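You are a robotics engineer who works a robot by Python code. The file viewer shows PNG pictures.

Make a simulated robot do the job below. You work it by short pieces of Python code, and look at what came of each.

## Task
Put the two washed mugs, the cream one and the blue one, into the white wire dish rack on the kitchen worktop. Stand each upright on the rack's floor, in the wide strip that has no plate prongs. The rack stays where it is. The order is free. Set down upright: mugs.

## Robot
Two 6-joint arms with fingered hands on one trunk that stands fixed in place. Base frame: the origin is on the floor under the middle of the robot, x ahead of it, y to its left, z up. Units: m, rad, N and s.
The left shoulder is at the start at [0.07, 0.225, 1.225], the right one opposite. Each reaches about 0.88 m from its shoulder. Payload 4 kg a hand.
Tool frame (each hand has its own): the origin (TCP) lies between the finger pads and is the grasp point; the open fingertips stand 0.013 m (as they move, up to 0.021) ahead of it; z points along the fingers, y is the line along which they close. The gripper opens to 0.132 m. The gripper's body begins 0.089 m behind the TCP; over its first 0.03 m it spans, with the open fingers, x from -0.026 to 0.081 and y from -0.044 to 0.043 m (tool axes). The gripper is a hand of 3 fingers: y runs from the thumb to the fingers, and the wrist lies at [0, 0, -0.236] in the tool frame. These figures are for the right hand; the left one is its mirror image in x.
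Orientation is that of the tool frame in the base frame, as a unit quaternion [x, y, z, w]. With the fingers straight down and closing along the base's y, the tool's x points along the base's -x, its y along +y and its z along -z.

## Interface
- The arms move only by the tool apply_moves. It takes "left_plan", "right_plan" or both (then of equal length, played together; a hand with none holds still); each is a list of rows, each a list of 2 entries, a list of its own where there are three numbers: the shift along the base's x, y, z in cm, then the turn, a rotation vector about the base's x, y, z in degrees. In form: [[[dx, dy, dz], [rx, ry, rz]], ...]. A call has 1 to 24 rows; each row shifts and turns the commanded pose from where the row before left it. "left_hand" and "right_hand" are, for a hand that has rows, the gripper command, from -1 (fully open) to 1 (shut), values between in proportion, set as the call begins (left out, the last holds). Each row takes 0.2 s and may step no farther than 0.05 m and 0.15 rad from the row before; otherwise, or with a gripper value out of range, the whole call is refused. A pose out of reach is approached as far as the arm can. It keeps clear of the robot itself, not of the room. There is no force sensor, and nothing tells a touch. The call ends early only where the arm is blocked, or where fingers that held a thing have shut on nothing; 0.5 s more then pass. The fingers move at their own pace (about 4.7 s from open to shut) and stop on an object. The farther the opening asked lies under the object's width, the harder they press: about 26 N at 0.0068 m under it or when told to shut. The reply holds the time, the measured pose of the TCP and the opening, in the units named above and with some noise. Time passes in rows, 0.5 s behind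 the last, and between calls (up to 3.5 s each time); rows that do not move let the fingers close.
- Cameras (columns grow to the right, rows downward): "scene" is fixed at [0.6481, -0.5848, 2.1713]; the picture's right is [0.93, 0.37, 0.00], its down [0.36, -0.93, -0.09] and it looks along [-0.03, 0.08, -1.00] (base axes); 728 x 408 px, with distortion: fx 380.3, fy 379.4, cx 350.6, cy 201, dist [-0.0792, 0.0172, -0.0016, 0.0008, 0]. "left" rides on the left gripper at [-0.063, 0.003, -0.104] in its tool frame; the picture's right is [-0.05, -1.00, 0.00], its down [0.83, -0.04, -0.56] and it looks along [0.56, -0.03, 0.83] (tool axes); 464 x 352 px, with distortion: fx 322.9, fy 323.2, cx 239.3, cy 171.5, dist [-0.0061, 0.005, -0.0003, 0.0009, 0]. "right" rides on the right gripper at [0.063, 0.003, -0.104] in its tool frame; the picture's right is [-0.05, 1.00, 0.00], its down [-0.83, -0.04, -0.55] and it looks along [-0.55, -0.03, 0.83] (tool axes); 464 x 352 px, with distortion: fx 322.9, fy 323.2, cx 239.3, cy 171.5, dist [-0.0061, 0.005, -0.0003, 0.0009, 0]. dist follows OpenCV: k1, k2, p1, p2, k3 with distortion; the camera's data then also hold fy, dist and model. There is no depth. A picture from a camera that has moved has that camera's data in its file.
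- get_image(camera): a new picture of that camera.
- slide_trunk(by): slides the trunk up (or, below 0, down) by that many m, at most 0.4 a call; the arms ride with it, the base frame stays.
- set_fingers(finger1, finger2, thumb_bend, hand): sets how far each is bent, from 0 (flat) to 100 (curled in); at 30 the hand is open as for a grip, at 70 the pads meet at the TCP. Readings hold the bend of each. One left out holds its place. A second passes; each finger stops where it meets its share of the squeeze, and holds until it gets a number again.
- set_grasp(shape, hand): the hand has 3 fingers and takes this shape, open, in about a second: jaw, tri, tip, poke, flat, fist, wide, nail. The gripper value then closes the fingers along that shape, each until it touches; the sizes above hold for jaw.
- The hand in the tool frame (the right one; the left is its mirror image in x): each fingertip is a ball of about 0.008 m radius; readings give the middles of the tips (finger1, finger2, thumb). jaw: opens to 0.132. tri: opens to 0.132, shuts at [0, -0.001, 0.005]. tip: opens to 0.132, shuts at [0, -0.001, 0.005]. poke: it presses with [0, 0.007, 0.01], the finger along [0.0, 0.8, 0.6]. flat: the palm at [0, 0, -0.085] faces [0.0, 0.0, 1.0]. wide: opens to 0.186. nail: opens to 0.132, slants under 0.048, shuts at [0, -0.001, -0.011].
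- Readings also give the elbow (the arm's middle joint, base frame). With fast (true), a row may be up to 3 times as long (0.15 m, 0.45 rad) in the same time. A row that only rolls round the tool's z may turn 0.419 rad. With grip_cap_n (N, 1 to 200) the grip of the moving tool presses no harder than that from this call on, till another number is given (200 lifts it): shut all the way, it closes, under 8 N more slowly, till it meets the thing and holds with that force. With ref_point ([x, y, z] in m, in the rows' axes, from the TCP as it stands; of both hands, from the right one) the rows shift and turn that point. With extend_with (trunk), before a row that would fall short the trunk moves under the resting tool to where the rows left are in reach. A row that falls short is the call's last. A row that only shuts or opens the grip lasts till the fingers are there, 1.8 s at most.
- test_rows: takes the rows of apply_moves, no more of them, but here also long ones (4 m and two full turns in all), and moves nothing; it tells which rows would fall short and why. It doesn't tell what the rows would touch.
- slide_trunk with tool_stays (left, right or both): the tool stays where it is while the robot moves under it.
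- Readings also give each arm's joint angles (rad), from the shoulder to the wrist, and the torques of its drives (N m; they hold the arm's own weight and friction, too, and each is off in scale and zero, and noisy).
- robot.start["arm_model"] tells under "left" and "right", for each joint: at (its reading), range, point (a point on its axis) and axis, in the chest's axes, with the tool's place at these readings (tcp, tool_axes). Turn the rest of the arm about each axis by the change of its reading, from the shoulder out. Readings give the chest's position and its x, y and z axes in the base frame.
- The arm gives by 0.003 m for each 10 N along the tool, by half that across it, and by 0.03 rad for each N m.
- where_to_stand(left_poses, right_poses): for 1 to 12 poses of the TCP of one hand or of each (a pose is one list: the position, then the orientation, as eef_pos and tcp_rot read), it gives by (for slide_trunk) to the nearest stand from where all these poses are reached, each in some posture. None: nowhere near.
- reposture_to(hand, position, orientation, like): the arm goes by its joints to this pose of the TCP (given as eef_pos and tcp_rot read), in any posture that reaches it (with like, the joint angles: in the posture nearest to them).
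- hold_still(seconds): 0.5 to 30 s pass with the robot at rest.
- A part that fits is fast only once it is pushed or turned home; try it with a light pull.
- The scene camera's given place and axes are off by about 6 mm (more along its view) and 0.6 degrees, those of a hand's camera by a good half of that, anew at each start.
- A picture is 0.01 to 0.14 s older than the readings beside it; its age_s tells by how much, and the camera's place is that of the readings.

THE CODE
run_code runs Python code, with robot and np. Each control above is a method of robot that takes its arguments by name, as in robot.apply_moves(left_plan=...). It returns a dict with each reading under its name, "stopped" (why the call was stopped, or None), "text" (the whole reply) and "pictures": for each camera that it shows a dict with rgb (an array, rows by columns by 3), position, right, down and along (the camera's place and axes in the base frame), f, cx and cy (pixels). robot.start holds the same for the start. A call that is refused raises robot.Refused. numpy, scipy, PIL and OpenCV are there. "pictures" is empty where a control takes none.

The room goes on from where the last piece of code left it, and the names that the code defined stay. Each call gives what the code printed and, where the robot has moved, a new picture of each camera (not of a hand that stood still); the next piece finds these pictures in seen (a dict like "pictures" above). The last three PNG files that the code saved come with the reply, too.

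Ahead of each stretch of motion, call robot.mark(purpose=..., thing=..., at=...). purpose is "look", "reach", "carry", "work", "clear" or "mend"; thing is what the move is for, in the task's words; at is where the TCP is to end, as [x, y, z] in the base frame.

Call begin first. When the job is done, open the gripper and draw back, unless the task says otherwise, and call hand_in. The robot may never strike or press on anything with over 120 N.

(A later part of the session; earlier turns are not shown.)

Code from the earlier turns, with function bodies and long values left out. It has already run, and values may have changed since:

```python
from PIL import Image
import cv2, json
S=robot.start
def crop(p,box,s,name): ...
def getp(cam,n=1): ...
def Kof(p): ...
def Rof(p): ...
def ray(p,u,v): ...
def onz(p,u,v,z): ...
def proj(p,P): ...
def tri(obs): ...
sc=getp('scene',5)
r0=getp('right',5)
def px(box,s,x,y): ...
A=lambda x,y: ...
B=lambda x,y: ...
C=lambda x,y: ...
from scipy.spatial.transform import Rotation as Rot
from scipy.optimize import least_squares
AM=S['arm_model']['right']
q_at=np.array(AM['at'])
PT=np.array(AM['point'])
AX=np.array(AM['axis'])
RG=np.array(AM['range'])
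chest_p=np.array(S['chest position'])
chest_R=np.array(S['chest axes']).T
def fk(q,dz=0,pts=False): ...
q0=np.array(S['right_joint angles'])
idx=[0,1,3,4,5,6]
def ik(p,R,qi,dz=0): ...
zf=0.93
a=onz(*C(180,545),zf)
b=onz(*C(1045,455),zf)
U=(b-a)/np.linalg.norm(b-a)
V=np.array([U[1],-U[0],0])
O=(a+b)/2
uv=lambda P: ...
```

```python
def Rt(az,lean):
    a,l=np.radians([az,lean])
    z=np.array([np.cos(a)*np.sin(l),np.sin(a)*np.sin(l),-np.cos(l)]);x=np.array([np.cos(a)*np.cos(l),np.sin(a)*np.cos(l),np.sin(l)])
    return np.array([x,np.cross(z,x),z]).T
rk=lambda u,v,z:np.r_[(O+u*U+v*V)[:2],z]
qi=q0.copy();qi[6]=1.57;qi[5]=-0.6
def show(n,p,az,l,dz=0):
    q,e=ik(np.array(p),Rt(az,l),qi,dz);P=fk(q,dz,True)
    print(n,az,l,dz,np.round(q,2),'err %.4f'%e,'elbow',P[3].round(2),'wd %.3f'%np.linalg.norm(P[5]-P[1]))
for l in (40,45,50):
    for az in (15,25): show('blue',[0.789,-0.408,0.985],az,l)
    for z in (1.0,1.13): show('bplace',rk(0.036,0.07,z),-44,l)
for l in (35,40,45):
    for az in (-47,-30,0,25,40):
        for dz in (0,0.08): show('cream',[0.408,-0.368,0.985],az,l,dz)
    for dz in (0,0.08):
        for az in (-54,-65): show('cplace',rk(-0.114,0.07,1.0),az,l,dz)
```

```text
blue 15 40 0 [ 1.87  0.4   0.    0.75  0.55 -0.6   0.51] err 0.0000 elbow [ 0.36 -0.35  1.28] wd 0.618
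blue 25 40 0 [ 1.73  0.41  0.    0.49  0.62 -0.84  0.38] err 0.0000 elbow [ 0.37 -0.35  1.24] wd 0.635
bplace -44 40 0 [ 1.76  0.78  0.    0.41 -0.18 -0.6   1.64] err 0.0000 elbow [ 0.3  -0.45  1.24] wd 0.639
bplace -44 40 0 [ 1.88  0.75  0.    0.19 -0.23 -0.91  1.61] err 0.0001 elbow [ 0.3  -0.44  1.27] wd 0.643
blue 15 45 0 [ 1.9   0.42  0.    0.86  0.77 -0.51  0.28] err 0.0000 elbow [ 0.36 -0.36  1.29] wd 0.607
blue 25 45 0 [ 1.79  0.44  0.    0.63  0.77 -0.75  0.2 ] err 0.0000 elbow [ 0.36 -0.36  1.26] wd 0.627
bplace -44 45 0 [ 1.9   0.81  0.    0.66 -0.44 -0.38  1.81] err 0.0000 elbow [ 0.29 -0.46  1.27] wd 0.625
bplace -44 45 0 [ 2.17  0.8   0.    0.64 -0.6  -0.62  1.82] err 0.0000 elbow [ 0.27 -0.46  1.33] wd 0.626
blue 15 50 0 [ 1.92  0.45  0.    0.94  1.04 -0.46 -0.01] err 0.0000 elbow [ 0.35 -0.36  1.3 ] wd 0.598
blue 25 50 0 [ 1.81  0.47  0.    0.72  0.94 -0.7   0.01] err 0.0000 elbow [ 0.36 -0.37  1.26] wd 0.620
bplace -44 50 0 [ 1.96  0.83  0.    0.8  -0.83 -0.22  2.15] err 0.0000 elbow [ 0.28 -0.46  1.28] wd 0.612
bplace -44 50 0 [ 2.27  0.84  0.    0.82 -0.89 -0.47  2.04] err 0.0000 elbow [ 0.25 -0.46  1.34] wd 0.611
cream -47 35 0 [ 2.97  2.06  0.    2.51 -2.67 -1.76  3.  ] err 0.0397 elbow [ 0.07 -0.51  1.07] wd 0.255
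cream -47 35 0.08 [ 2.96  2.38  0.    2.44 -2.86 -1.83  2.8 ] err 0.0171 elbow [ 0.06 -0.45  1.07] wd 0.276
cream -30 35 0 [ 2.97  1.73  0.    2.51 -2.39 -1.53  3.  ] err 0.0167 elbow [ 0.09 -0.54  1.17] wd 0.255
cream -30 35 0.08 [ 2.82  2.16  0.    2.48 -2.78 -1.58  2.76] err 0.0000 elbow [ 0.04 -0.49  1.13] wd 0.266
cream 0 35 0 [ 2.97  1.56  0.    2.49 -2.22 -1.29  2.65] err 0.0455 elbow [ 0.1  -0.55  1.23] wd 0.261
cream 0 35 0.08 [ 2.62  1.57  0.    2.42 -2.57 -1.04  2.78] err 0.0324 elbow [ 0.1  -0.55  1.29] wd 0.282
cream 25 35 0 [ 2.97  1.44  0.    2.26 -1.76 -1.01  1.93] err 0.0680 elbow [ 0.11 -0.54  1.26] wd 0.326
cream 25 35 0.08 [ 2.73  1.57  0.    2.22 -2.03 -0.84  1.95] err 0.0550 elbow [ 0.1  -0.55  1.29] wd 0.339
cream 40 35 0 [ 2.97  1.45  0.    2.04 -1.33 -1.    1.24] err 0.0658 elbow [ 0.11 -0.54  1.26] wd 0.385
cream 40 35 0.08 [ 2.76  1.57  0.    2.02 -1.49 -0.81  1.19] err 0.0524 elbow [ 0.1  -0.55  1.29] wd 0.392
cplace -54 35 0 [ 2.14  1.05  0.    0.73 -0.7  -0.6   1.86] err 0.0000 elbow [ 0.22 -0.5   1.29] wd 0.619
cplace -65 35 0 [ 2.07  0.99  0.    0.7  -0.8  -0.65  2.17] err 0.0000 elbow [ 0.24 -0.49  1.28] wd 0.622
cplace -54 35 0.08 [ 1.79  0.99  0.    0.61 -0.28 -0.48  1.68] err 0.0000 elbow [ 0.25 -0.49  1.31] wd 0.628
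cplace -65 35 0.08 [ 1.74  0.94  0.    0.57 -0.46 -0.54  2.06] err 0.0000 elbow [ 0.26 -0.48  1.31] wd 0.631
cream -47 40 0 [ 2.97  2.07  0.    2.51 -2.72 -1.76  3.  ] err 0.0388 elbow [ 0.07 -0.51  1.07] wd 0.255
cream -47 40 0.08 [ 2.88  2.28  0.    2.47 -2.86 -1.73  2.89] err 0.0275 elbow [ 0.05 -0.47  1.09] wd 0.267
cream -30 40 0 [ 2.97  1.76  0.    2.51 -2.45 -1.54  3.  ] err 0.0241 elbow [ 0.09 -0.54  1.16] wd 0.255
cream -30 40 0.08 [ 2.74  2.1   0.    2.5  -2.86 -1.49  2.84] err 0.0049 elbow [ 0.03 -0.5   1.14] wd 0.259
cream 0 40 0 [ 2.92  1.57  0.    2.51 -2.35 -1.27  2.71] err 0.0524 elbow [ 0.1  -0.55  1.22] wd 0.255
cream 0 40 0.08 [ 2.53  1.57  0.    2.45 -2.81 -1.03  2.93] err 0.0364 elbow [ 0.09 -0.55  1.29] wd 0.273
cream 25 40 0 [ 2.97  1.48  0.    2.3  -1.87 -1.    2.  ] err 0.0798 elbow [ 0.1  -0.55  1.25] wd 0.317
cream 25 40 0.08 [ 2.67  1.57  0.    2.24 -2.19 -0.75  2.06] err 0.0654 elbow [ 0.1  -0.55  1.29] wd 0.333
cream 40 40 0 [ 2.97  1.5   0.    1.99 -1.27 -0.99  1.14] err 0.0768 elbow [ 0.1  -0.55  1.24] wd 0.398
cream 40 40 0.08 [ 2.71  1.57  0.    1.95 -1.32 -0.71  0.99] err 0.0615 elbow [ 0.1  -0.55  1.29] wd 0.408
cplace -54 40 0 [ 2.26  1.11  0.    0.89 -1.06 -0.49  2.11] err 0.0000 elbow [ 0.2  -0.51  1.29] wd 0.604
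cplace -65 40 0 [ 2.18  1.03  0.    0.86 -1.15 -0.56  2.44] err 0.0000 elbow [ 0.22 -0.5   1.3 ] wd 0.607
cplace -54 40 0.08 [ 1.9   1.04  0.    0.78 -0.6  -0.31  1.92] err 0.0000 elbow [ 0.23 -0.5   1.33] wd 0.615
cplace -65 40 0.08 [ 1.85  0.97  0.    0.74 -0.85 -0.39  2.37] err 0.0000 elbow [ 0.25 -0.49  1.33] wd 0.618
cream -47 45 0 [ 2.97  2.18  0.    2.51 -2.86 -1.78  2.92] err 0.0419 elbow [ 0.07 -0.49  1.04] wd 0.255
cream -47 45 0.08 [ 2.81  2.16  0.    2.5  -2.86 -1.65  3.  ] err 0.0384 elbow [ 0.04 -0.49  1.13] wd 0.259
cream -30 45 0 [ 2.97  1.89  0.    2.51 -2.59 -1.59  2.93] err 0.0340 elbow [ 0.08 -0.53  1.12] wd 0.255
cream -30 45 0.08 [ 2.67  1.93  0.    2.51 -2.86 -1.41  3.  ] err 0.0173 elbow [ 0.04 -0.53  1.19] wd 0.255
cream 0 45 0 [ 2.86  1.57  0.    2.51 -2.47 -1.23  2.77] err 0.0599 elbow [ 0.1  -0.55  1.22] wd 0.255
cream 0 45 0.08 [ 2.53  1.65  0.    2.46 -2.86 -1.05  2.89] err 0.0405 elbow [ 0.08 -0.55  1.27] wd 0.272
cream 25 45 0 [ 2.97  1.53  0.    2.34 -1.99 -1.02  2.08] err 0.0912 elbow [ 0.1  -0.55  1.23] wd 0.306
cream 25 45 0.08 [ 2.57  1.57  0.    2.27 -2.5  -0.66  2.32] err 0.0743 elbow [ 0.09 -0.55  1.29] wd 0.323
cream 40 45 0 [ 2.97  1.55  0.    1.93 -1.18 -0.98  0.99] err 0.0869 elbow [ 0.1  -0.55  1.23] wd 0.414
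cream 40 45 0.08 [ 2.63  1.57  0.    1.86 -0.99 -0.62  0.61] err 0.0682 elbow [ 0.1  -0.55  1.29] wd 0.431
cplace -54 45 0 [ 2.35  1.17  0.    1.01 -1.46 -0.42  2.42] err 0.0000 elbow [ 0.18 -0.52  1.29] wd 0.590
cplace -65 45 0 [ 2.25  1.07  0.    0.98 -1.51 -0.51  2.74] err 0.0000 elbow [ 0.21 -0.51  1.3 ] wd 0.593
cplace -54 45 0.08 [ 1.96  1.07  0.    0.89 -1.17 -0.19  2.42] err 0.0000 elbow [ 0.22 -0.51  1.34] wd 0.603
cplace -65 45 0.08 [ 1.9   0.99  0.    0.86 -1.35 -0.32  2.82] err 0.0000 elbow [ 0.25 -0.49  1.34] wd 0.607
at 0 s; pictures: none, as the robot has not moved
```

```python
def wrap(a): return (a+np.pi)%(2*np.pi)-np.pi
def ikfree(p,R,qi,dz=0):
    def f(x):
        q=np.zeros(7);q[idx]=x;pp,RR=fk(q,dz)
        return np.r_[pp-p,0.2*Rot.from_matrix(RR@R.T).as_rotvec()]
    s=least_squares(f,qi[idx],method='lm')
    q=np.zeros(7);q[idx]=s.x;return q,np.linalg.norm(s.fun)
def ika(p,R,dz=0):
    w=np.array(p)-0.2363*R[:,2]
    def f(x):
        q=q0.copy();q[[0,1,3]]=x;return fk(q,dz,True)[5]-w
    d=np.linalg.norm(w-[0.0695,-0.224,1.2256+dz]);e=0.187+2*np.arccos(min(1,d/0.6427))
    s=least_squares(f,[2.3,0.3,min(e,2.7)],bounds=([-1.2,-1.5,0.187],[3.3,1.57,2.8]))
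    q=q0.copy();q[[0,1,3]]=s.x;best=None
    for a in (0,2,-2):
        def g(x):
            qq=q.copy();qq[4:]=x;return (fk(qq,dz)[1]-R).ravel()
        t=least_squares(g,[a,-0.6,1.0-a],method='lm')
        if t.cost<1e-6: break
    x=wrap(t.x)
    if x[1]>0: x=wrap(np.array([x[0]+np.pi,-x[1],x[2]+np.pi]))
    q[4:]=x
    return q,np.linalg.norm(s.fun)
for l in (30,35):
  for dz in (0,0.08):
    for az in (-150,-130,-60,-50,-40,-30,-15):
        R=Rt(az,l);q,e=ika(np.array([0.408,-0.368,0.985])-0.011*R[:,2],R,dz)
        print(l,dz,az,q.round(2),'alt',wrap(q[[4,6]]+np.pi).round(2),round(e,4))
    for az in (-40,-54,-65):
      for z in (1.0,1.12):
        R=Rt(az,l);q,e=ika(rk(-0.114,0.065,z)-0.011*R[:,2],R,dz)
        print('   place',l,dz,az,z,q.round(2),'alt',wrap(q[[4,6]]+np.pi).round(2),round(e,4))
```

```text
30 0 -150 [ 2.4   0.29  0.    1.76 -0.58 -1.14 -1.86] alt [2.56 1.29] 0.0
30 0 -130 [ 2.46  0.2   0.    1.9  -0.71 -1.01 -2.02] alt [2.44 1.12] 0.0
30 0 -60 [ 2.69  0.37  0.    2.43 -1.79 -0.72 -2.19] alt [1.35 0.95] 0.0
30 0 -50 [ 2.74  0.57  0.    2.48 -1.96 -0.83 -2.33] alt [1.19 0.81] 0.0
30 0 -40 [ 2.82  0.9   0.    2.52 -2.07 -1.02 -2.62] alt [1.07 0.52] 0.0
30 0 -30 [ 3.03  1.57  0.    2.53 -2.19 -1.47  3.1 ] alt [ 0.95 -0.04] 0.0042
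30 0 -15 [ 3.02  1.57  0.    2.5  -2.17 -1.32  2.85] alt [ 0.97 -0.29] 0.0347
   place 30 0 -40 1.0 [ 2.09  1.07  0.    0.58 -0.35 -0.77  1.34] alt [ 2.79 -1.8 ] 0.0
   place 30 0 -40 1.12 [ 2.23  1.    0.    0.39 -0.43 -1.06  1.35] alt [ 2.71 -1.79] 0.0
   place 30 0 -54 1.0 [ 2.12  1.03  0.    0.65 -0.59 -0.74  1.77] alt [ 2.55 -1.37] 0.0
   place 30 0 -54 1.12 [ 2.28  0.97  0.    0.5  -0.65 -1.01  1.73] alt [ 2.49 -1.42] 0.0
   place 30 0 -65 1.0 [ 2.05  0.98  0.    0.61 -0.66 -0.78  2.05] alt [ 2.48 -1.09] 0.0
   place 30 0 -65 1.12 [ 2.2   0.92  0.    0.45 -0.68 -1.05  1.95] alt [ 2.46 -1.19] 0.0
30 0.08 -150 [ 2.2   0.27  0.    1.71 -0.6  -0.99 -1.82] alt [2.55 1.32] 0.0
30 0.08 -130 [ 2.24  0.19  0.    1.85 -0.76 -0.86 -1.93] alt [2.38 1.21] 0.0
30 0.08 -60 [ 2.39  0.32  0.    2.36 -2.12 -0.71 -1.81] alt [1.02 1.33] 0.0
30 0.08 -50 [ 2.41  0.48  0.    2.41 -2.29 -0.8  -1.95] alt [0.85 1.19] 0.0
30 0.08 -40 [ 2.45  0.72  0.    2.45 -2.41 -0.9  -2.22] alt [0.73 0.93] 0.0
30 0.08 -30 [ 2.54  1.09  0.    2.47 -2.47 -1.02 -2.66] alt [0.67 0.48] 0.0
30 0.08 -15 [ 2.69  1.57  0.    2.44 -2.46 -1.13  2.95] alt [ 0.68 -0.19] 0.0189
   place 30 0.08 -40 1.0 [ 1.73  1.02  0.    0.46  0.06 -0.7   1.18] alt [-3.09 -1.96] 0.0
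   place 30 0.08 -40 1.12 [ 2.2   1.06  0.    0.58 -0.45 -0.85  1.38] alt [ 2.69 -1.76] 0.0
   place 30 0.08 -54 1.0 [ 1.8   0.99  0.    0.55 -0.25 -0.63  1.65] alt [ 2.89 -1.49] 0.0
   place 30 0.08 -54 1.12 [ 2.22  1.03  0.    0.64 -0.67 -0.82  1.79] alt [ 2.47 -1.35] 0.0
   place 30 0.08 -65 1.0 [ 1.75  0.94  0.    0.51 -0.36 -0.68  1.96] alt [ 2.78 -1.18] 0.0
   place 30 0.08 -65 1.12 [ 2.15  0.97  0.    0.61 -0.72 -0.86  2.04] alt [ 2.42 -1.1 ] 0.0
35 0 -150 [ 2.34  0.24  0.    1.69 -0.56 -1.22 -1.87] alt [2.59 1.27] 0.0
35 0 -130 [ 2.4   0.13  0.    1.85 -0.68 -1.06 -2.02] alt [2.46 1.12] 0.0
35 0 -60 [ 2.65  0.22  0.    2.46 -1.89 -0.7  -1.98] alt [1.25 1.16] 0.0
35 0 -50 [ 2.69  0.45  0.    2.52 -2.09 -0.84 -2.11] alt [1.05 1.03] 0.0
35 0 -40 [ 2.76  0.82  0.    2.57 -2.22 -1.04 -2.44] alt [0.92 0.71] 0.0
35 0 -30 [ 2.97  1.57  0.    2.59 -2.33 -1.48 -3.11] alt [0.81 0.03] 0.0058
35 0 -15 [ 2.96  1.57  0.    2.55 -2.33 -1.3   2.94] alt [ 0.82 -0.2 ] 0.0413
   place 35 0 -40 1.0 [ 2.3   1.15  0.    0.8  -0.66 -0.61  1.49] alt [ 2.49 -1.65] 0.0
   place 35 0 -40 1.12 [ 2.54  1.1   0.    0.72 -0.8  -0.87  1.52] alt [ 2.34 -1.62] 0.0
   place 35 0 -54 1.0 [ 2.28  1.1   0.    0.85 -0.94 -0.61  2.  ] alt [ 2.2  -1.15] 0.0
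   place 35 0 -54 1.12 [ 2.52  1.05  0.    0.78 -0.99 -0.87  1.93] alt [ 2.15 -1.21] 0.0
   place 35 0 -65 1.0 [ 2.2   1.03  0.    0.82 -1.   -0.66  2.29] alt [ 2.14 -0.85] 0.0
   place 35 0 -65 1.12 [ 2.43  0.98  0.    0.74 -1.03 -0.91  2.17] alt [ 2.12 -0.97] 0.0
35 0.08 -150 [ 2.14  0.22  0.    1.63 -0.56 -1.08 -1.84] alt [2.58 1.31] 0.0
35 0.08 -130 [ 2.19  0.13  0.    1.79 -0.73 -0.93 -1.93] alt [2.42 1.21] 0.0
35 0.08 -60 [ 2.34  0.19  0.    2.38 -2.19 -0.75 -1.62] alt [0.96 1.52] 0.0
35 0.08 -50 [ 2.35  0.36  0.    2.44 -2.39 -0.87 -1.75] alt [0.76 1.4 ] 0.0
35 0.08 -40 [ 2.38  0.63  0.    2.48 -2.54 -0.98 -2.02] alt [0.6  1.13] 0.0
35 0.08 -30 [ 2.47  1.04  0.    2.51 -2.64 -1.09 -2.5 ] alt [0.51 0.64] 0.0
35 0.08 -15 [ 2.61  1.57  0.    2.48 -2.65 -1.12  3.06] alt [ 0.49 -0.08] 0.0226
   place 35 0.08 -40 1.0 [ 1.93  1.09  0.    0.71 -0.14 -0.48  1.22] alt [ 3.   -1.92] 0.0
   place 35 0.08 -40 1.12 [ 2.43  1.16  0.    0.8  -0.78 -0.7   1.54] alt [ 2.37 -1.61] 0.0
   place 35 0.08 -54 1.0 [ 1.96  1.04  0.    0.77 -0.57 -0.44  1.85] alt [ 2.57 -1.29] 0.0
   place 35 0.08 -54 1.12 [ 2.4   1.1   0.    0.85 -1.01 -0.7   2.  ] alt [ 2.13 -1.14] 0.0
   place 35 0.08 -65 1.0 [ 1.9   0.98  0.    0.73 -0.73 -0.5   2.22] alt [ 2.41 -0.92] 0.0
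   place 35 0.08 -65 1.12 [ 2.31  1.03  0.    0.82 -1.05 -0.75  2.27] alt [ 2.09 -0.87] 0.0
at 0 s; pictures: none, as the robot has not moved
```

```python
from scipy.interpolate import PchipInterpolator
from scipy.spatial.transform import RotationSpline
FL=np.diag([-1.,-1,1])
Rb=lambda az,l:Rt(az,l)@FL
def pose(r): return np.array(r['right_eef_pos']),Rot.from_quat(r['right_tcp_rot']).as_matrix()
def path(wps,dp=0.035,dr=0.11,n=None):
    P=np.array([w[0] for w in wps],float);Rs=Rot.from_matrix([w[1] for w in wps])
    L=[max(np.linalg.norm(P[i+1]-P[i])/dp,(Rs[i+1]*Rs[i].inv()).magnitude()/dr,1e-3) for i in range(len(P)-1)]
    s=np.r_[0,np.cumsum(L)]
    if n is None: n=int(np.ceil(s[-1]))+2
    w=np.minimum(1,np.minimum(np.arange(1,n+1),np.arange(n,0,-1))/3.);t=np.clip(np.r_[0,np.cumsum(w)]/w.sum()*s[-1],0,s[-1])
    return PchipInterpolator(s,P)(t),RotationSpline(s,Rs)(t)
def rows(pa):
    P,R=pa
    return [[((P[i+1]-P[i])*100).tolist(),np.degrees((R[i+1]*R[i].inv()).as_rotvec()).tolist()] for i in range(len(P)-1)]
def jpath(pa,q,dz,pr=True):
    P,R=pa;rw=rows(pa)
    print(len(rw),'rows, max',max(np.linalg.norm(r[0]) for r in rw),np.radians(max(np.linalg.norm(r[1]) for r in rw)))
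    for i in range(len(P)):
        q,e=ikfree(P[i],R[i].as_matrix(),q,dz)
        if pr: print(P[i].round(3),q[idx].round(2),round(e,4))
    return q
p0,R0=pose(S)
cream=np.array([0.408,-0.370,0.985])
Rg=Rb(-46,30)
W1=(np.array([0.45,-0.30,1.11]),Rb(-46,20))
pa1=path([(p0+[0,0,0.075],R0),(np.array([0.56,-0.26,1.155]),Rot.from_rotvec([-0.17,-0.1,0]).as_matrix()@Rb(-22,0)),W1])
q=jpath(pa1,q0,0.075)
pa2=path([W1,(cream+[-0.008,0.008,0.07],Rg),(cream-0.011*Rg[:,2],Rg)],dp=0.025)
q=jpath(pa2,q,0.075)
```

```text
11 rows, max 2.738701082629334 0.0999906370049839
[ 0.66  -0.225  1.188] [ 2.22  0.    0.89 -0.   -1.33 -1.57] 0.0
[ 0.653 -0.227  1.186] [ 2.26  0.    0.97 -0.01 -1.28 -1.54] 0.0
[ 0.638 -0.233  1.182] [ 2.33 -0.    1.12 -0.04 -1.18 -1.47] 0.0
[ 0.615 -0.241  1.174] [ 2.42 -0.01  1.31 -0.09 -1.06 -1.35] 0.0
[ 0.592 -0.249  1.166] [ 2.49 -0.01  1.47 -0.14 -0.96 -1.22] 0.0
[ 0.569 -0.257  1.158] [ 2.56 -0.01  1.61 -0.2  -0.86 -1.09] 0.0
[ 0.545 -0.265  1.149] [ 2.61 -0.01  1.75 -0.26 -0.76 -0.95] 0.0
[ 0.522 -0.274  1.14 ] [ 2.67  0.01  1.89 -0.35 -0.66 -0.78] 0.0
[ 0.498 -0.282  1.131] [ 2.72  0.04  2.02 -0.48 -0.56 -0.58] 0.0
[ 0.474 -0.291  1.121] [ 2.76  0.08  2.15 -0.68 -0.48 -0.31] 0.0
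[ 0.458 -0.297  1.114] [ 2.78  0.11  2.23 -0.86 -0.44 -0.08] 0.0
[ 0.45 -0.3   1.11] [ 2.79  0.13  2.26 -0.97 -0.43  0.05] 0.0
9 rows, max 2.63353072044228 0.0485389192613357
[ 0.45 -0.3   1.11] [ 2.79  0.13  2.26 -0.97 -0.43  0.05] 0.0
[ 0.444 -0.307  1.108] [ 2.8   0.17  2.29 -1.11 -0.45  0.16] 0.0
[ 0.432 -0.321  1.101] [ 2.81  0.27  2.35 -1.38 -0.51  0.36] 0.0
[ 0.416 -0.339  1.09 ] [ 2.81  0.43  2.43 -1.69 -0.64  0.58] 0.0
[ 0.406 -0.353  1.076] [ 2.78  0.58  2.48 -1.9  -0.79  0.69] 0.0
[ 0.4   -0.361  1.06 ] [ 2.73  0.67  2.5  -2.05 -0.89  0.77] 0.0
[ 0.4   -0.364  1.042] [ 2.65  0.67  2.5  -2.15 -0.9   0.85] 0.0
[ 0.401 -0.365  1.02 ] [ 2.56  0.66  2.47 -2.24 -0.89  0.94] 0.0
[ 0.403 -0.366  1.003] [ 2.49  0.62  2.45 -2.3  -0.87  1.01] 0.0
[ 0.404 -0.366  0.995] [ 2.45  0.6   2.43 -2.33 -0.85  1.06] 0.0
at 0 s; pictures: none, as the robot has not moved
```

```python
def PQ(p,R): return list(map(float,p))+list(map(float,Rot.from_matrix(R).as_quat()))
Rg=Rb(-48,30)
ps=[PQ(cream-0.011*Rg[:,2],Rg),PQ(cream+[-0.004,0.004,0.07],Rb(-48,25)),PQ(rk(-0.114,0.06,1.01),Rb(-54,30)),PQ(rk(-0.114,0.06,1.13),Rb(-54,30)),PQ([0.781,-0.41,0.992],Rt(15,45)),PQ(rk(0.033,0.06,1.01),Rt(-44,45))]
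print(robot.where_to_stand(right_poses=ps)['text'])
pa=path([(p0,R0),(np.array([0.56,-0.26,1.113]),Rot.from_rotvec([-0.17,-0.1,0]).as_matrix()@Rb(-22,0)),(np.array([0.45,-0.30,1.10]),Rb(-48,20)),(cream+[-0.004,0.004,0.07],Rb(-48,25)),(cream-0.011*Rg[:,2],Rg)])
print(robot.test_rows(right_plan=rows(pa))['text'])
```

```text
by: None
right hand would fall short: row 10, 11 (row 10: joint 1 at its end (1 is at the shoulder); short by 0.01 m and 0.017 rad; another posture of the arm reaches the last pose; with extend_with the robot looks for a place from which the rows are in reach)
right fingertips at the last pose, as now bent (base frame): [[0.451, -0.31, 0.984], [0.465, -0.326, 0.996], [0.347, -0.417, 0.991]]
at 0 s; pictures: scene
```

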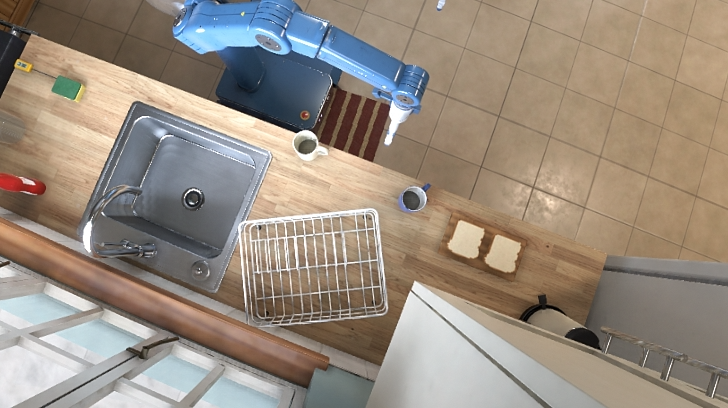

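```python
for p in ps: print(np.round(p,3),robot.where_to_stand(right_poses=[p])['text'])
for l in (26,30,34):
    for az in (-45,-50,-55):
        R=Rb(az,l);print('cream',l,az,robot.where_to_stand(right_poses=[PQ(cream-0.011*R[:,2],R)])['text'])
    R=Rb(-54,l)
    for z in (1.0,1.12): print('cplace',l,z,robot.where_to_stand(right_poses=[PQ(rk(-0.114,0.06,z)-0.011*R[:,2],R)])['text'])
```

```text
[ 0.404 -0.366  0.995  0.393  0.882 -0.105  0.236] by: 0.0
[ 0.404 -0.366  1.055  0.397  0.892 -0.088  0.198] by: None
[ 0.504 -0.828  1.01   0.439  0.861 -0.118  0.231] by: None
[ 0.504 -0.828  1.13   0.439  0.861 -0.118  0.231] by: None
[ 0.781 -0.41   0.992  0.916  0.121  0.379 -0.05 ] by: 0.0
[ 0.634 -0.76   1.01   0.857 -0.346  0.355  0.143] by: None
cream 26 -45 by: 0.0
cream 26 -50 by: 0.0
cream 26 -55 by: 0.0
cplace 26 1.0 by: None
cplace 26 1.12 by: None
cream 30 -45 by: 0.0
cream 30 -50 by: 0.0
cream 30 -55 by: 0.0
cplace 30 1.0 by: None
cplace 30 1.12 by: None
cream 34 -45 by: None
cream 34 -50 by: 0.0
cream 34 -55 by: 0.0
cplace 34 1.0 by: 0.0
cplace 34 1.12 by: None
at 0 s; pictures: scene
```

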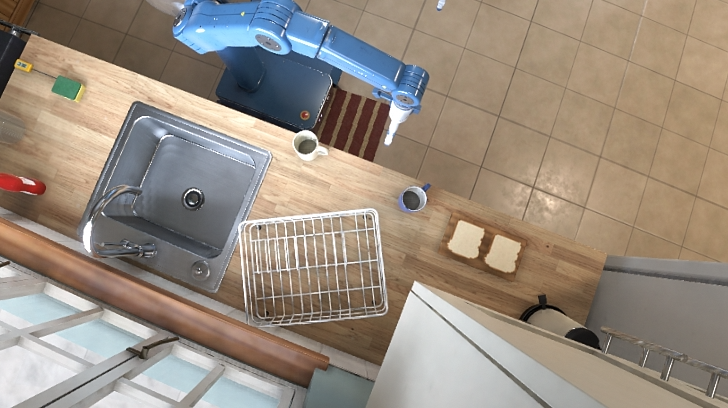

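```python
def row(a,b): return [((b[0]-a[0])*100).tolist(),np.degrees(Rot.from_matrix(b[1]@a[1].T).as_rotvec()).tolist()]
def test(wps): return robot.test_rows(right_plan=[row(wps[i],wps[i+1]) for i in range(len(wps)-1)])['text']
print(robot.test_rows(right_plan=[[[0.5,0,0],[0,0,0]]]*14)['text'])
for l in (26,30,34):
    R=Rb(-54,l)
    w=[(p0,R0),(np.array([0.6,-0.55,1.12]),R)]+[(rk(-0.114,v,1.12)-0.011*R[:,2],R) for v in (0,0.02,0.04,0.06,0.07)]+[(rk(-0.114,0.07,1.0)-0.011*R[:,2],R)]
    print(l,test(w))
```

```text
right hand would fall short: row 10, 11, 12, 13, 14 (row 10: the arm is stretched; short by 0.006 m and 0.0 rad; no clear posture reaches the last pose from here; it does with the tool turned by [0.367, -0.367, 0.0] rad about the base axes; with extend_with the robot looks for a place from which the rows are in reach)
right fingertips at the last pose, as now bent (base frame): [[0.716, -0.151, 1.109], [0.74, -0.151, 1.109], [0.728, -0.3, 1.11]]
26 right hand would fall short: row 6, 7 (row 6: the arm is stretched; short by 0.009 m and 0.0 rad; another posture of the arm reaches the last pose; with extend_with the robot looks for a place from which the rows are in reach)
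right fingertips at the last pose, as now bent (base frame): [[0.558, -0.783, 1.0], [0.571, -0.8, 1.011], [0.444, -0.878, 1.006]]
30 every row is in reach
right fingertips at the last pose, as now bent (base frame): [[0.558, -0.782, 0.999], [0.57, -0.799, 1.011], [0.443, -0.878, 1.006]]
34 right hand would fall short: row 2 (row 2: joint 1 at its end (1 is at the shoulder); short by 0.072 m and 0.0 rad; another posture of the arm reaches the last pose; with extend_with the robot looks for a place from which the rows are in reach)
right fingertips at the last pose, as now bent (base frame): [[0.558, -0.783, 0.998], [0.57, -0.799, 1.012], [0.443, -0.878, 1.006]]
at 0 s; pictures: scene
```

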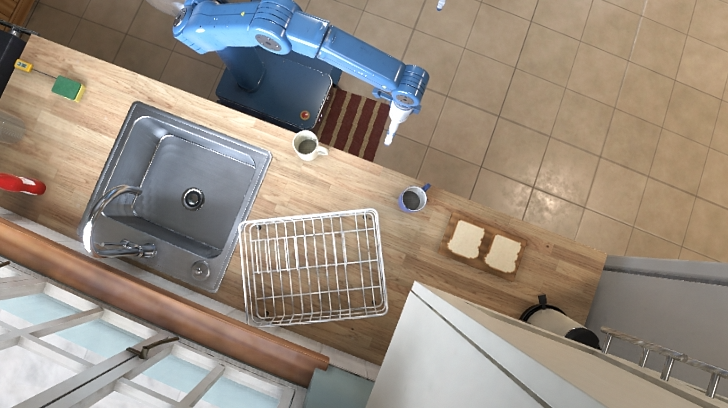

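```python
DZ=0.08
Rg=Rb(-48,30)
G=(cream-0.011*Rg[:,2],Rg)
qg,e=ikfree(*G,q,DZ)
Rp=Rb(-56,30)
Pp=rk(-0.114,0.065,1.005)-0.011*Rp[:,2]
pa=path([G,(G[0]+[0.012,-0.008,0.04],Rg),(np.array([0.49,-0.45,1.115]),Rb(-48,30)),(np.array([0.535,-0.62,1.125]),Rb(-52,30)),(Pp+[0.004,0.02,0.115],Rp),(Pp+[0,0,0.06],Rp),(Pp,Rp)])
qp=jpath(pa,qg,DZ)
blue=np.array([0.789,-0.408,0.985])
Rg2=Rt(15,45);G2=(blue-0.011*Rg2[:,2],Rg2)
qb,e=ika(*G2,DZ)
Rp2=Rt(-46,45);Pp2=rk(0.036,0.065,1.005)-0.011*Rp2[:,2]
pa=path([G2,(G2[0]+[-0.005,-0.003,0.06],Rg2),(np.array([0.76,-0.48,1.125]),Rt(0,45)),(np.array([0.70,-0.63,1.13]),Rt(-25,45)),(Pp2+[0.01,0.02,0.115],Rp2),(Pp2+[0,0,0.06],Rp2),(Pp2,Rp2)])
_=jpath(pa,qb,DZ)
```

```text
21 rows, max 4.092620178618384 0.017803592582699698
[ 0.404 -0.366  0.995] [ 2.42  0.55  2.42 -2.32 -0.83  1.13] 0.0
[ 0.407 -0.367  1.006] [ 2.47  0.57  2.42 -2.27 -0.83  1.06] 0.0
[ 0.414 -0.372  1.028] [ 2.56  0.62  2.42 -2.17 -0.84  0.92] 0.0
[ 0.429 -0.383  1.056] [ 2.67  0.69  2.38 -2.03 -0.86  0.71] 0.0
[ 0.45  -0.402  1.082] [ 2.75  0.75  2.3  -1.9  -0.88  0.5 ] 0.0
[ 0.472 -0.424  1.104] [ 2.8   0.79  2.21 -1.8  -0.89  0.32] 0.0
[ 0.489 -0.449  1.115] [ 2.81  0.83  2.11 -1.74 -0.91  0.18] 0.0
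[ 0.502 -0.476  1.118] [ 2.81  0.89  2.02 -1.72 -0.92  0.08] 0.0
[ 0.514 -0.509  1.121] [ 2.79  0.94  1.92 -1.7  -0.92 -0.03] 0.0
[ 0.524 -0.544  1.122] [ 2.77  0.97  1.81 -1.66 -0.91 -0.15] 0.0
[ 0.532 -0.58   1.124] [ 2.74  1.    1.69 -1.61 -0.89 -0.26] 0.0
[ 0.535 -0.616  1.125] [ 2.72  1.02  1.58 -1.56 -0.88 -0.37] 0.0
[ 0.533 -0.652  1.126] [ 2.69  1.05  1.46 -1.51 -0.87 -0.48] 0.0
[ 0.529 -0.692  1.127] [ 2.65  1.07  1.34 -1.43 -0.85 -0.61] 0.0
[ 0.522 -0.732  1.128] [ 2.59  1.07  1.19 -1.31 -0.83 -0.76] 0.0
[ 0.515 -0.768  1.129] [ 2.5   1.06  1.03 -1.15 -0.81 -0.92] 0.0
[ 0.51  -0.796  1.129] [ 2.4   1.05  0.88 -0.97 -0.8  -1.08] 0.0
[ 0.506 -0.815  1.124] [ 2.29  1.03  0.76 -0.81 -0.8  -1.2 ] 0.0
[ 0.504 -0.827  1.085] [ 2.1   1.02  0.66 -0.61 -0.74 -1.31] 0.0
[ 0.503 -0.828  1.05 ] [ 1.97  1.01  0.62 -0.48 -0.68 -1.35] 0.0
[ 0.503 -0.828  1.026] [ 1.87  0.99  0.59 -0.37 -0.65 -1.39] 0.0
[ 0.503 -0.828  1.015] [ 1.82  0.99  0.56 -0.31 -0.64 -1.42] 0.0
19 rows, max 3.959348845180166 0.12164076300905799
[ 0.781 -0.41   0.993] [ 1.74  0.42  0.79  0.98 -0.49  0.09] 0.0
[ 0.781 -0.41   1.005] [ 1.77  0.42  0.82  0.96 -0.49  0.1 ] 0.0
[ 0.779 -0.411  1.028] [ 1.84  0.43  0.87  0.9  -0.49  0.13] 0.0
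[ 0.776 -0.414  1.058] [ 1.93  0.45  0.94  0.81 -0.47  0.2 ] 0.0
[ 0.771 -0.43   1.089] [ 2.03  0.48  1.    0.68 -0.43  0.34] 0.0
[ 0.766 -0.457  1.115] [ 2.1   0.51  1.04  0.49 -0.38  0.55] 0.0
[ 0.759 -0.484  1.125] [ 2.14  0.54  1.06  0.31 -0.33  0.76] 0.0
[ 0.749 -0.512  1.127] [ 2.16  0.57  1.07  0.14 -0.3   0.95] 0.0
[ 0.738 -0.543  1.128] [ 2.18  0.61  1.08 -0.04 -0.28  1.14] 0.0
[ 0.724 -0.575  1.129] [ 2.19  0.66  1.07 -0.23 -0.28  1.33] 0.0
[ 0.71  -0.607  1.13 ] [ 2.2   0.7   1.06 -0.42 -0.28  1.54] 0.0
[ 0.696 -0.638  1.13 ] [ 2.2   0.73  1.04 -0.64 -0.3   1.79] 0.0
[ 0.679 -0.672  1.13 ] [ 2.19  0.76  1.01 -0.83 -0.34  2.03] 0.0
[ 0.662 -0.704  1.129] [ 2.18  0.78  0.96 -0.93 -0.38  2.17] 0.0
[ 0.648 -0.73   1.128] [ 2.15  0.8   0.9  -0.94 -0.42  2.23] 0.0
[ 0.639 -0.747  1.117] [ 2.11  0.81  0.86 -0.9  -0.41  2.2 ] 0.0
[ 0.634 -0.757  1.079] [ 1.99  0.82  0.8  -0.77 -0.34  2.11] 0.0
[ 0.634 -0.757  1.046] [ 1.89  0.81  0.76 -0.65 -0.29  2.05] 0.0
[ 0.634 -0.757  1.024] [ 1.81  0.79  0.72 -0.55 -0.26  2.  ] 0.0
[ 0.634 -0.757  1.013] [ 1.76  0.78  0.69 -0.48 -0.25  1.97] 0.0
at 0 s; pictures: none, as the robot has not moved
```

```python
robot.mark(purpose='reach',thing='the cream mug',at=G[0].round(3).tolist())
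r=robot.slide_trunk(by=0.08,tool_stays='both')
print(r['text'])
p1,R1=pose(r)
W1=(np.array([0.445,-0.305,1.095]),Rb(-48,20))
pa1=path([(p1,R1),(np.array([0.56,-0.26,1.108]),Rot.from_rotvec([-0.17,-0.1,0]).as_matrix()@Rb(-22,0)),W1])
pa2=path([W1,(cream+[-0.003,0.003,0.06],Rb(-48,26)),G],dp=0.025)
t=robot.test_rows(right_plan=rows(pa1)+rows(pa2))['text'];print(t)
if 'every row' in t:
    r=robot.apply_moves(right_plan=rows(pa1),right_hand=-1);print(r['text'])
```

```text
time_s: 1.9
left_eef_pos: [0.6604, 0.2247, 1.1113]
left_tcp_rot: [0.0, 1.0, -0.001, -0.001]
left_finger_gap: 0.1318
left_shape: jaw
left_bend: [30.0, 30.0, 30.0]
left_fingertips: [[-0.0122, 0.0741, 0.0051], [0.0123, 0.0738, 0.0047], [0.0005, -0.075, 0.0039]]
left_joint angles: [2.176, 0.002, 0.0, 1.056, 0.0, -1.115, 1.569]
left_joint torques: [17.35, 1.63, -0.61, -6.33, 0.08, -0.29, -0.02]
left_elbow: [0.3523, 0.2243, 1.4652]
right_eef_pos: [0.6599, -0.2243, 1.1126]
right_tcp_rot: [0.0, 1.0, -0.001, -0.001]
right_finger_gap: 0.1317
right_shape: jaw
right_bend: [30.0, 30.0, 30.0]
right_fingertips: [[0.0118, 0.0738, 0.0045], [-0.0118, 0.0742, 0.0043], [0.0, -0.0752, 0.0042]]
right_joint angles: [2.178, 0.0, 0.0, 1.058, 0.0, -1.115, -1.569]
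right_joint torques: [12.41, -0.06, -0.21, -5.24, -0.15, -0.11, -0.38]
right_elbow: [0.3526, -0.2256, 1.4645]
trunk travel left (down, up): [-0.838, 0.002]
chest position: [0.0096, 0.0014, 1.3055]
chest axes: [[1.0, 0.0, -0.007], [0.0, 1.0, -0.0004], [0.007, 0.0004, 1.0]]
every row is in reach
right fingertips at the last pose, as now bent (base frame): [[0.452, -0.311, 0.985], [0.466, -0.326, 0.997], [0.348, -0.418, 0.992]]
time_s: 4.5
left_eef_pos: [0.66, 0.2242, 1.1116]
left_tcp_rot: [0.0, 1.0, -0.001, -0.001]
left_finger_gap: 0.1318
left_shape: jaw
left_bend: [30.0, 30.0, 30.0]
left_fingertips: [[-0.0122, 0.0741, 0.0051], [0.0123, 0.0738, 0.0047], [0.0005, -0.075, 0.0039]]
left_joint angles: [2.166, 0.0, 0.0, 1.042, 0.002, -1.122, 1.569]
left_joint torques: [16.62, 1.07, -0.03, -6.12, -0.09, -0.15, -0.04]
left_elbow: [0.3519, 0.2254, 1.4609]
right_eef_pos: [0.4439, -0.3052, 1.0956]
right_tcp_rot: [0.401, 0.899, -0.07, 0.16]
right_finger_gap: 0.1317
right_shape: jaw
right_bend: [30.0, 30.0, 30.0]
right_fingertips: [[0.0118, 0.0738, 0.0045], [-0.0118, 0.0742, 0.0043], [0.0, -0.0752, 0.0042]]
right_joint angles: [2.763, 0.148, 0.0, 2.313, -1.157, -0.412, 0.267]
right_joint torques: [6.12, -1.69, -0.4, -2.21, -0.19, -0.18, -0.28]
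right_elbow: [0.216, -0.2742, 1.5887]
right joints allow a turn about the tool's z of: [2.793, -3.142]
trunk travel left (down, up): [-0.838, 0.002]
chest position: [0.0069, 0.0013, 1.3049]
chest axes: [[1.0, 0.0002, -0.0052], [-0.0002, 1.0, -0.0004], [0.0052, 0.0004, 1.0]]
at 4 s; pictures: scene, right
```

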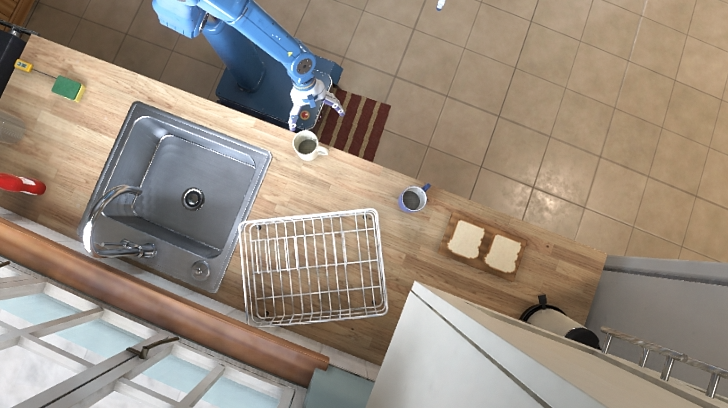

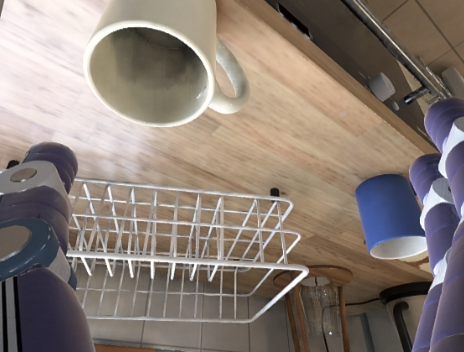

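```python
r1=getp('right',5); sc1=getp('scene',5); rd1=r
crop(r1,(60,0,270,140),6,'a.png')
crop(r1,(60,160,330,340),5,'b.png')
crop(r1,(330,140,464,290),7,'c.png')
print({a:b for a,b in r1.items() if a!='rgb'})
```

```text
{'position': array([ 0.3825, -0.2308,  1.1722]), 'right': array([0.7754, 0.6311, 0.0214]), 'down': array([ 0.3593, -0.4688,  0.8068]), 'along': array([ 0.5192, -0.618 , -0.5903]), 'f': 322.9, 'cx': 239.3, 'cy': 171.5, 'fy': 323.2, 'dist': array([-0.0061,  0.005 , -0.0003,  0.0009,  0.    ]), 'model': 'radial', 'age_s': 0.04}
at 4 s; pictures: a.png, b.png, c.png
```

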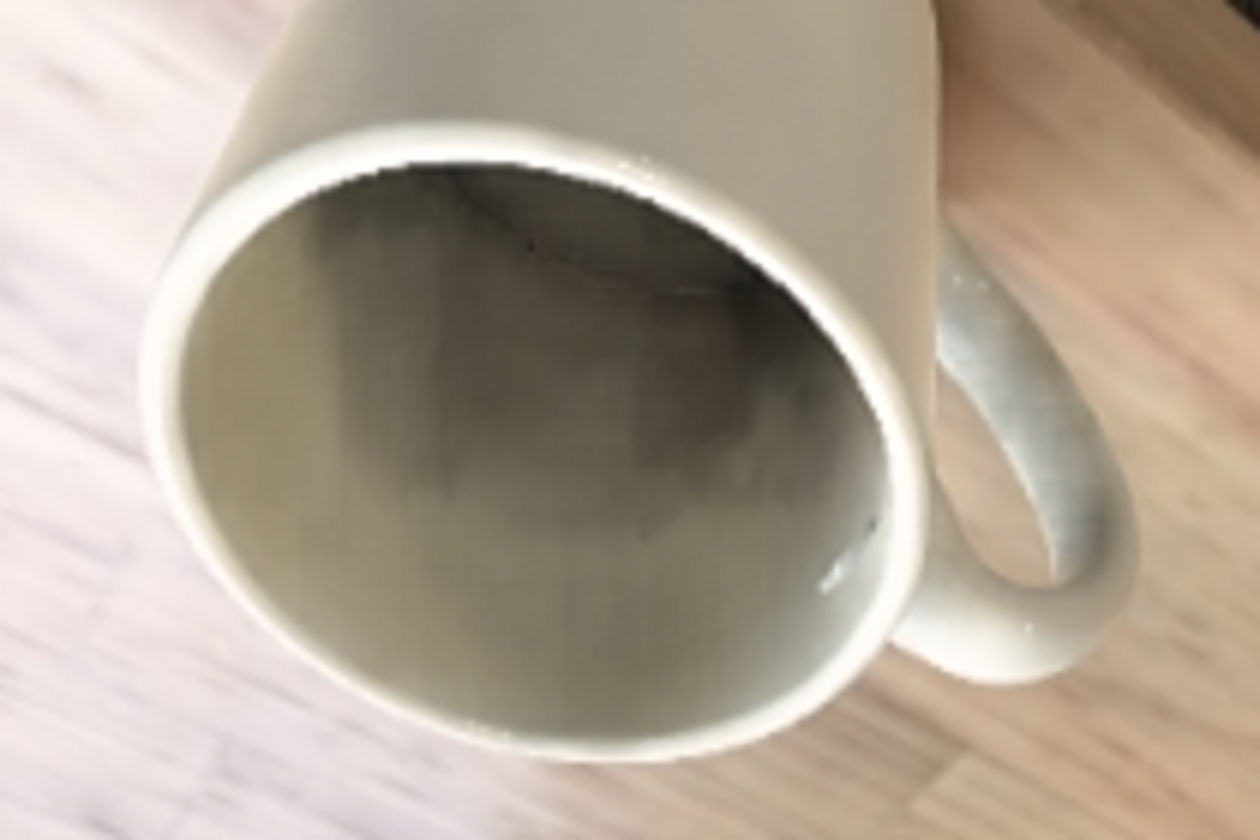

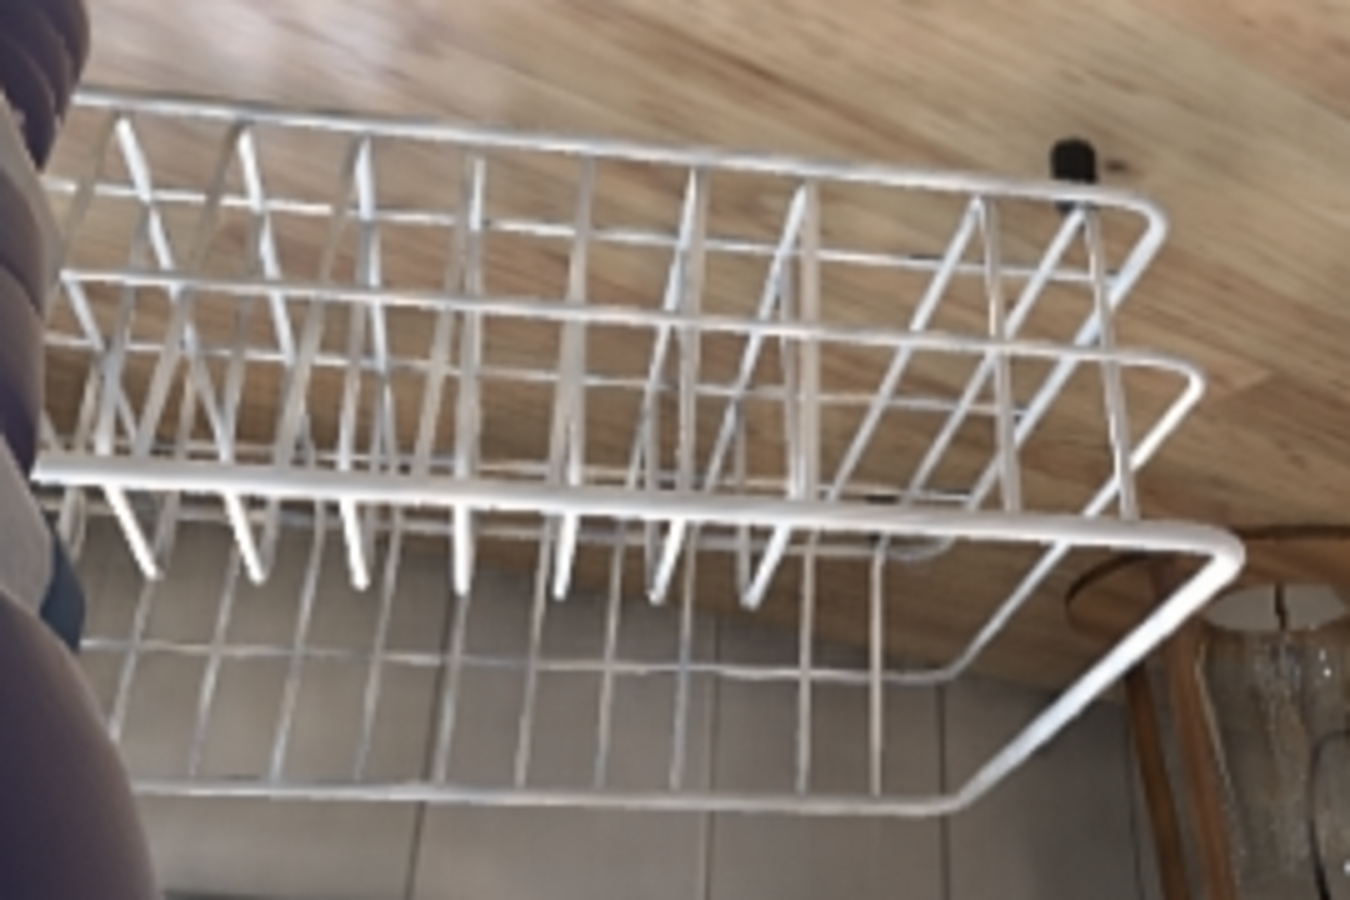

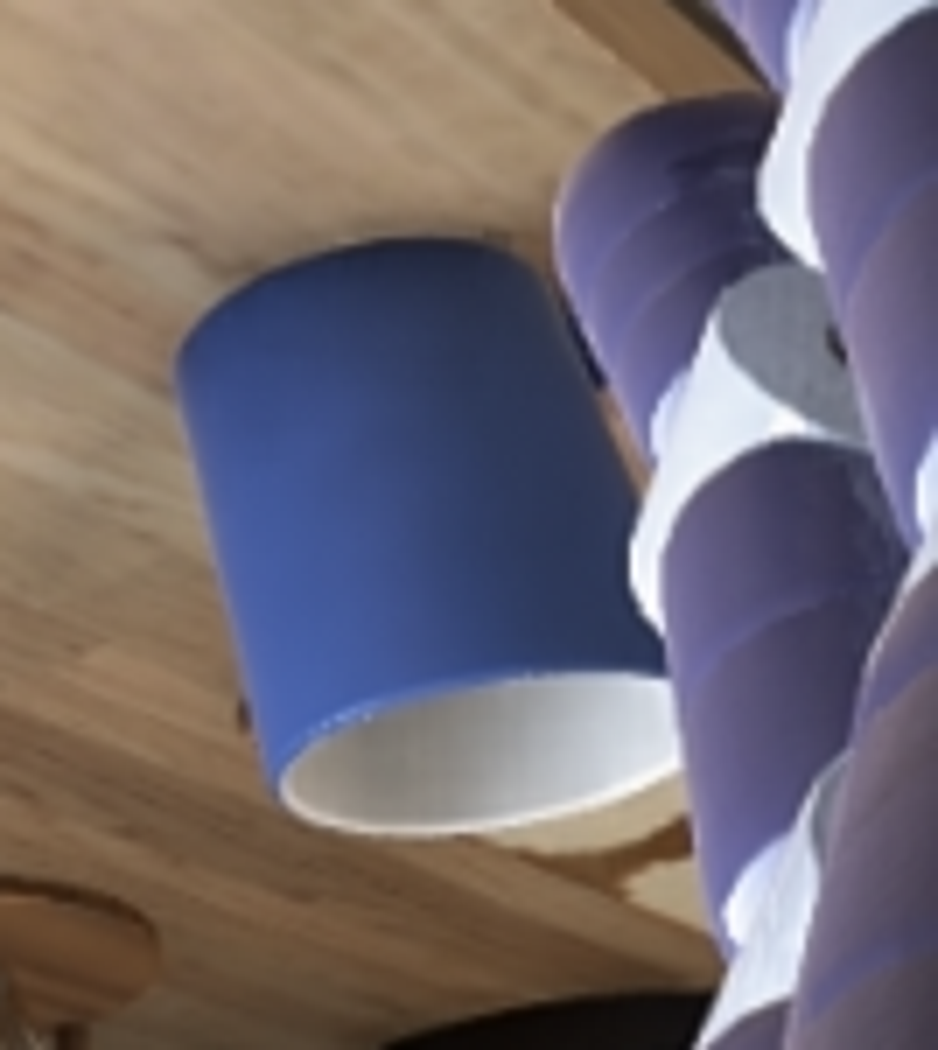

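```python
D=lambda x,y:(r1,*px((60,0),6,x,y));E=lambda x,y:(r1,*px((60,160),5,x,y));F=lambda x,y:(r1,*px((330,140),7,x,y))
SB=lambda x,y:(sc,*px((280,115),14,x,y));SC=lambda x,y:(sc,*px((385,170),14,x,y))
def cor(p,x):
    R=Rof(p);u,_,vt=np.linalg.svd(R);R=u@vt;R2=R@Rot.from_rotvec(x[3:]).as_matrix();q=dict(p)
    q['position']=p['position']+R@x[:3];q['right'],q['down'],q['along']=R2.T;return q
pts={'knot':[A(620,565),B(288,240)],'seam':[A(975,1188),B(782,342)],'knot2':[E(1115,165),C(995,163)],
'board':[A(672,838),B(437,312)],'bread':[A(598,953),B(480,362)],'bread2':[A(682,1128),B(625,410)],
'w1_11':[E(947,263),C(905,247)],'w2_11':[E(882,400),C(925,467)],'w1_12':[E(1047,272),C(970,241)],'w2_12':[E(966,406),C(990,461)],
'w1_4':[E(146,195),C(409,300)],'w1_6':[E(368,214),C(537,286)],
'pr4':[E(153,573),C(419,525)],'pr5':[E(258,578),C(487,518)],'pr10':[E(750,601),C(823,485)]}
ontop=['knot','seam','knot2']
circ={'cream':[D(*q) for q in [(140,390),(165,275),(260,168),(440,118),(620,148),(780,243),(890,375),(930,520),(895,635),(790,723),(620,763),(450,733),(300,640),(185,510)]]+[SB(*q) for q in [(172,390),(225,262),(360,208),(485,265),(538,390),(215,495)]],
'blue':[F(*q) for q in [(275,785),(320,825),(420,836),(520,826),(620,797),(675,768),(640,668),(540,666),(440,683),(340,717)]]+[A(*q) for q in [(370,578),(430,625),(468,710),(455,775),(410,816),(365,829)]]+[SC(*q) for q in [(400,225),(530,268),(588,400),(535,530),(400,580),(285,525),(232,400),(290,270)]],
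'bluebase':[F(*q) for q in [(190,330),(250,280),(330,250),(420,236),(490,243)]]+[A(*q) for q in [(400,254),(470,266),(540,305),(590,360)]]}
names=list(pts)
x0=np.r_[np.zeros(12),0.915,[0.408,-0.37,1.01,0.04],[0.789,-0.408,1.01,0.04],0.038,np.concatenate([tri(pts[n])[0] for n in names])]
def cam(p,x): return cor(p,x[:6] if p['f']>350 else x[6:12])
def cres(p,u,v,c):
    X=onz(p,u,v,c[2]);d=X[:2]-c[:2];n=np.linalg.norm(d);d=d/n
    Y=np.r_[c[:2]+d*c[3],c[2]];a,b=proj(p,[Y,Y+1e-4*np.array([-d[1],d[0],0])]);t=(b-a)/np.linalg.norm(b-a)
    return (u-a[0])*t[1]-(v-a[1])*t[0]
def res(x):
    o=[x[:3]/[0.005,0.005,0.008],x[3:6]/0.008,x[6:9]/0.003,x[9:12]/0.005]
    for i,n in enumerate(names):
        X=x[22+3*i:25+3*i]
        for p,u,v in pts[n]: o.append((proj(cam(p,x),X)[0]-[u,v])/0.6)
        if n in ontop:o.append([(X[2]-x[12])/0.0005])
    for n,c in (('cream',x[13:17]),('blue',x[17:21]),('bluebase',np.r_[x[17:19],x[12]+0.003,x[21]])):
        o.append([cres(cam(p,x),u,v,c)/0.6 for p,u,v in circ[n]])
    o.append([(x[21]-x[20]+0.001)/0.002])
    return np.concatenate(o)
s=least_squares(res,x0,x_scale=0.01,loss='soft_l1');X=s.x
print(s.cost,len(s.fun),np.abs(s.fun).max());print(X[:6],X[6:12],'top',X[12],'cream',X[13:17],'blue',X[17:22])
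for i,n in enumerate(names): print(n,X[22+3*i:25+3*i],uv(X[22+3*i:25+3*i]))
print(np.sqrt(np.diag(np.linalg.inv(s.jac.T@s.jac)))[12:22])
scc=cam(sc1,X);r1c=cam(r1,X)
pp,RR=pose(rd1);tips=np.array(rd1['right_fingertips'])@RR.T+pp
def overlay(p,box,s,P,name):
    im=np.array(Image.fromarray(p['rgb']).crop(box).resize(((box[2]-box[0])*s,(box[3]-box[1])*s),Image.BICUBIC))
    for u,v in proj(p,P): cv2.circle(im,(int((u+.5-box[0])*s),int((v+.5-box[1])*s)),2,(255,0,0),-1)
    Image.fromarray(im).save(name)
ring=lambda c,r,z:[[c[0]+r*np.cos(a),c[1]+r*np.sin(a),z] for a in np.linspace(0,2*np.pi,36,endpoint=False)]
overlay(scc,(270,70,370,170),10,np.r_[tips,ring(X[13:15],X[16],X[15])],'a.png')
```

```text
19.641415131298857 129 2.9704081356911893
[ 0.0015 -0.0001  0.0021 -0.0016  0.0095  0.0024] [-0.0013  0.0008 -0.0001  0.0043 -0.0004 -0.0031] top 0.9087437859864115 cream [ 0.4228 -0.3646  1.0068  0.0396] blue [ 0.8009 -0.4063  1.0052  0.0397  0.037 ]
knot [ 0.8562 -0.3802  0.9087] [ 0.4053 -0.1739]
seam [ 1.1409 -0.3275  0.9087] [ 0.682  -0.0888]
knot2 [ 0.6979 -0.5072  0.9087] [ 0.2062 -0.1346]
board [ 0.9487 -0.3867  0.9161] [ 0.4843 -0.1253]
bread [ 0.9747 -0.4084  0.9339] [ 0.4973 -0.0941]
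bread2 [ 1.0591 -0.4038  0.9346] [ 0.5742 -0.059 ]
w1_11 [ 0.6738 -0.5591  0.9275] [ 0.1608 -0.0998]
w2_11 [ 0.7206 -0.6501  0.9269] [0.1601 0.0025]
w1_12 [ 0.7021 -0.5446  0.9276] [ 0.1926 -0.0996]
w2_12 [ 0.7483 -0.6362  0.9267] [0.1911 0.003 ]
w1_4 [ 0.4668 -0.6666  0.9282] [-0.0725 -0.1003]
w1_6 [ 0.5207 -0.6385  0.9281] [-0.0117 -0.1002]
pr4 [ 0.5167 -0.7515  1.0028] [-0.0675 -0.002 ]
pr5 [ 0.5439 -0.7376  1.0027] [-0.037  -0.0017]
pr10 [ 0.6792 -0.6689  1.0018] [0.1148 0.    ]
[0.004  0.0018 0.0035 0.0039 0.0007 0.0027 0.0034 0.0036 0.0004 0.001 ]
at 4 s; pictures: a.png
```

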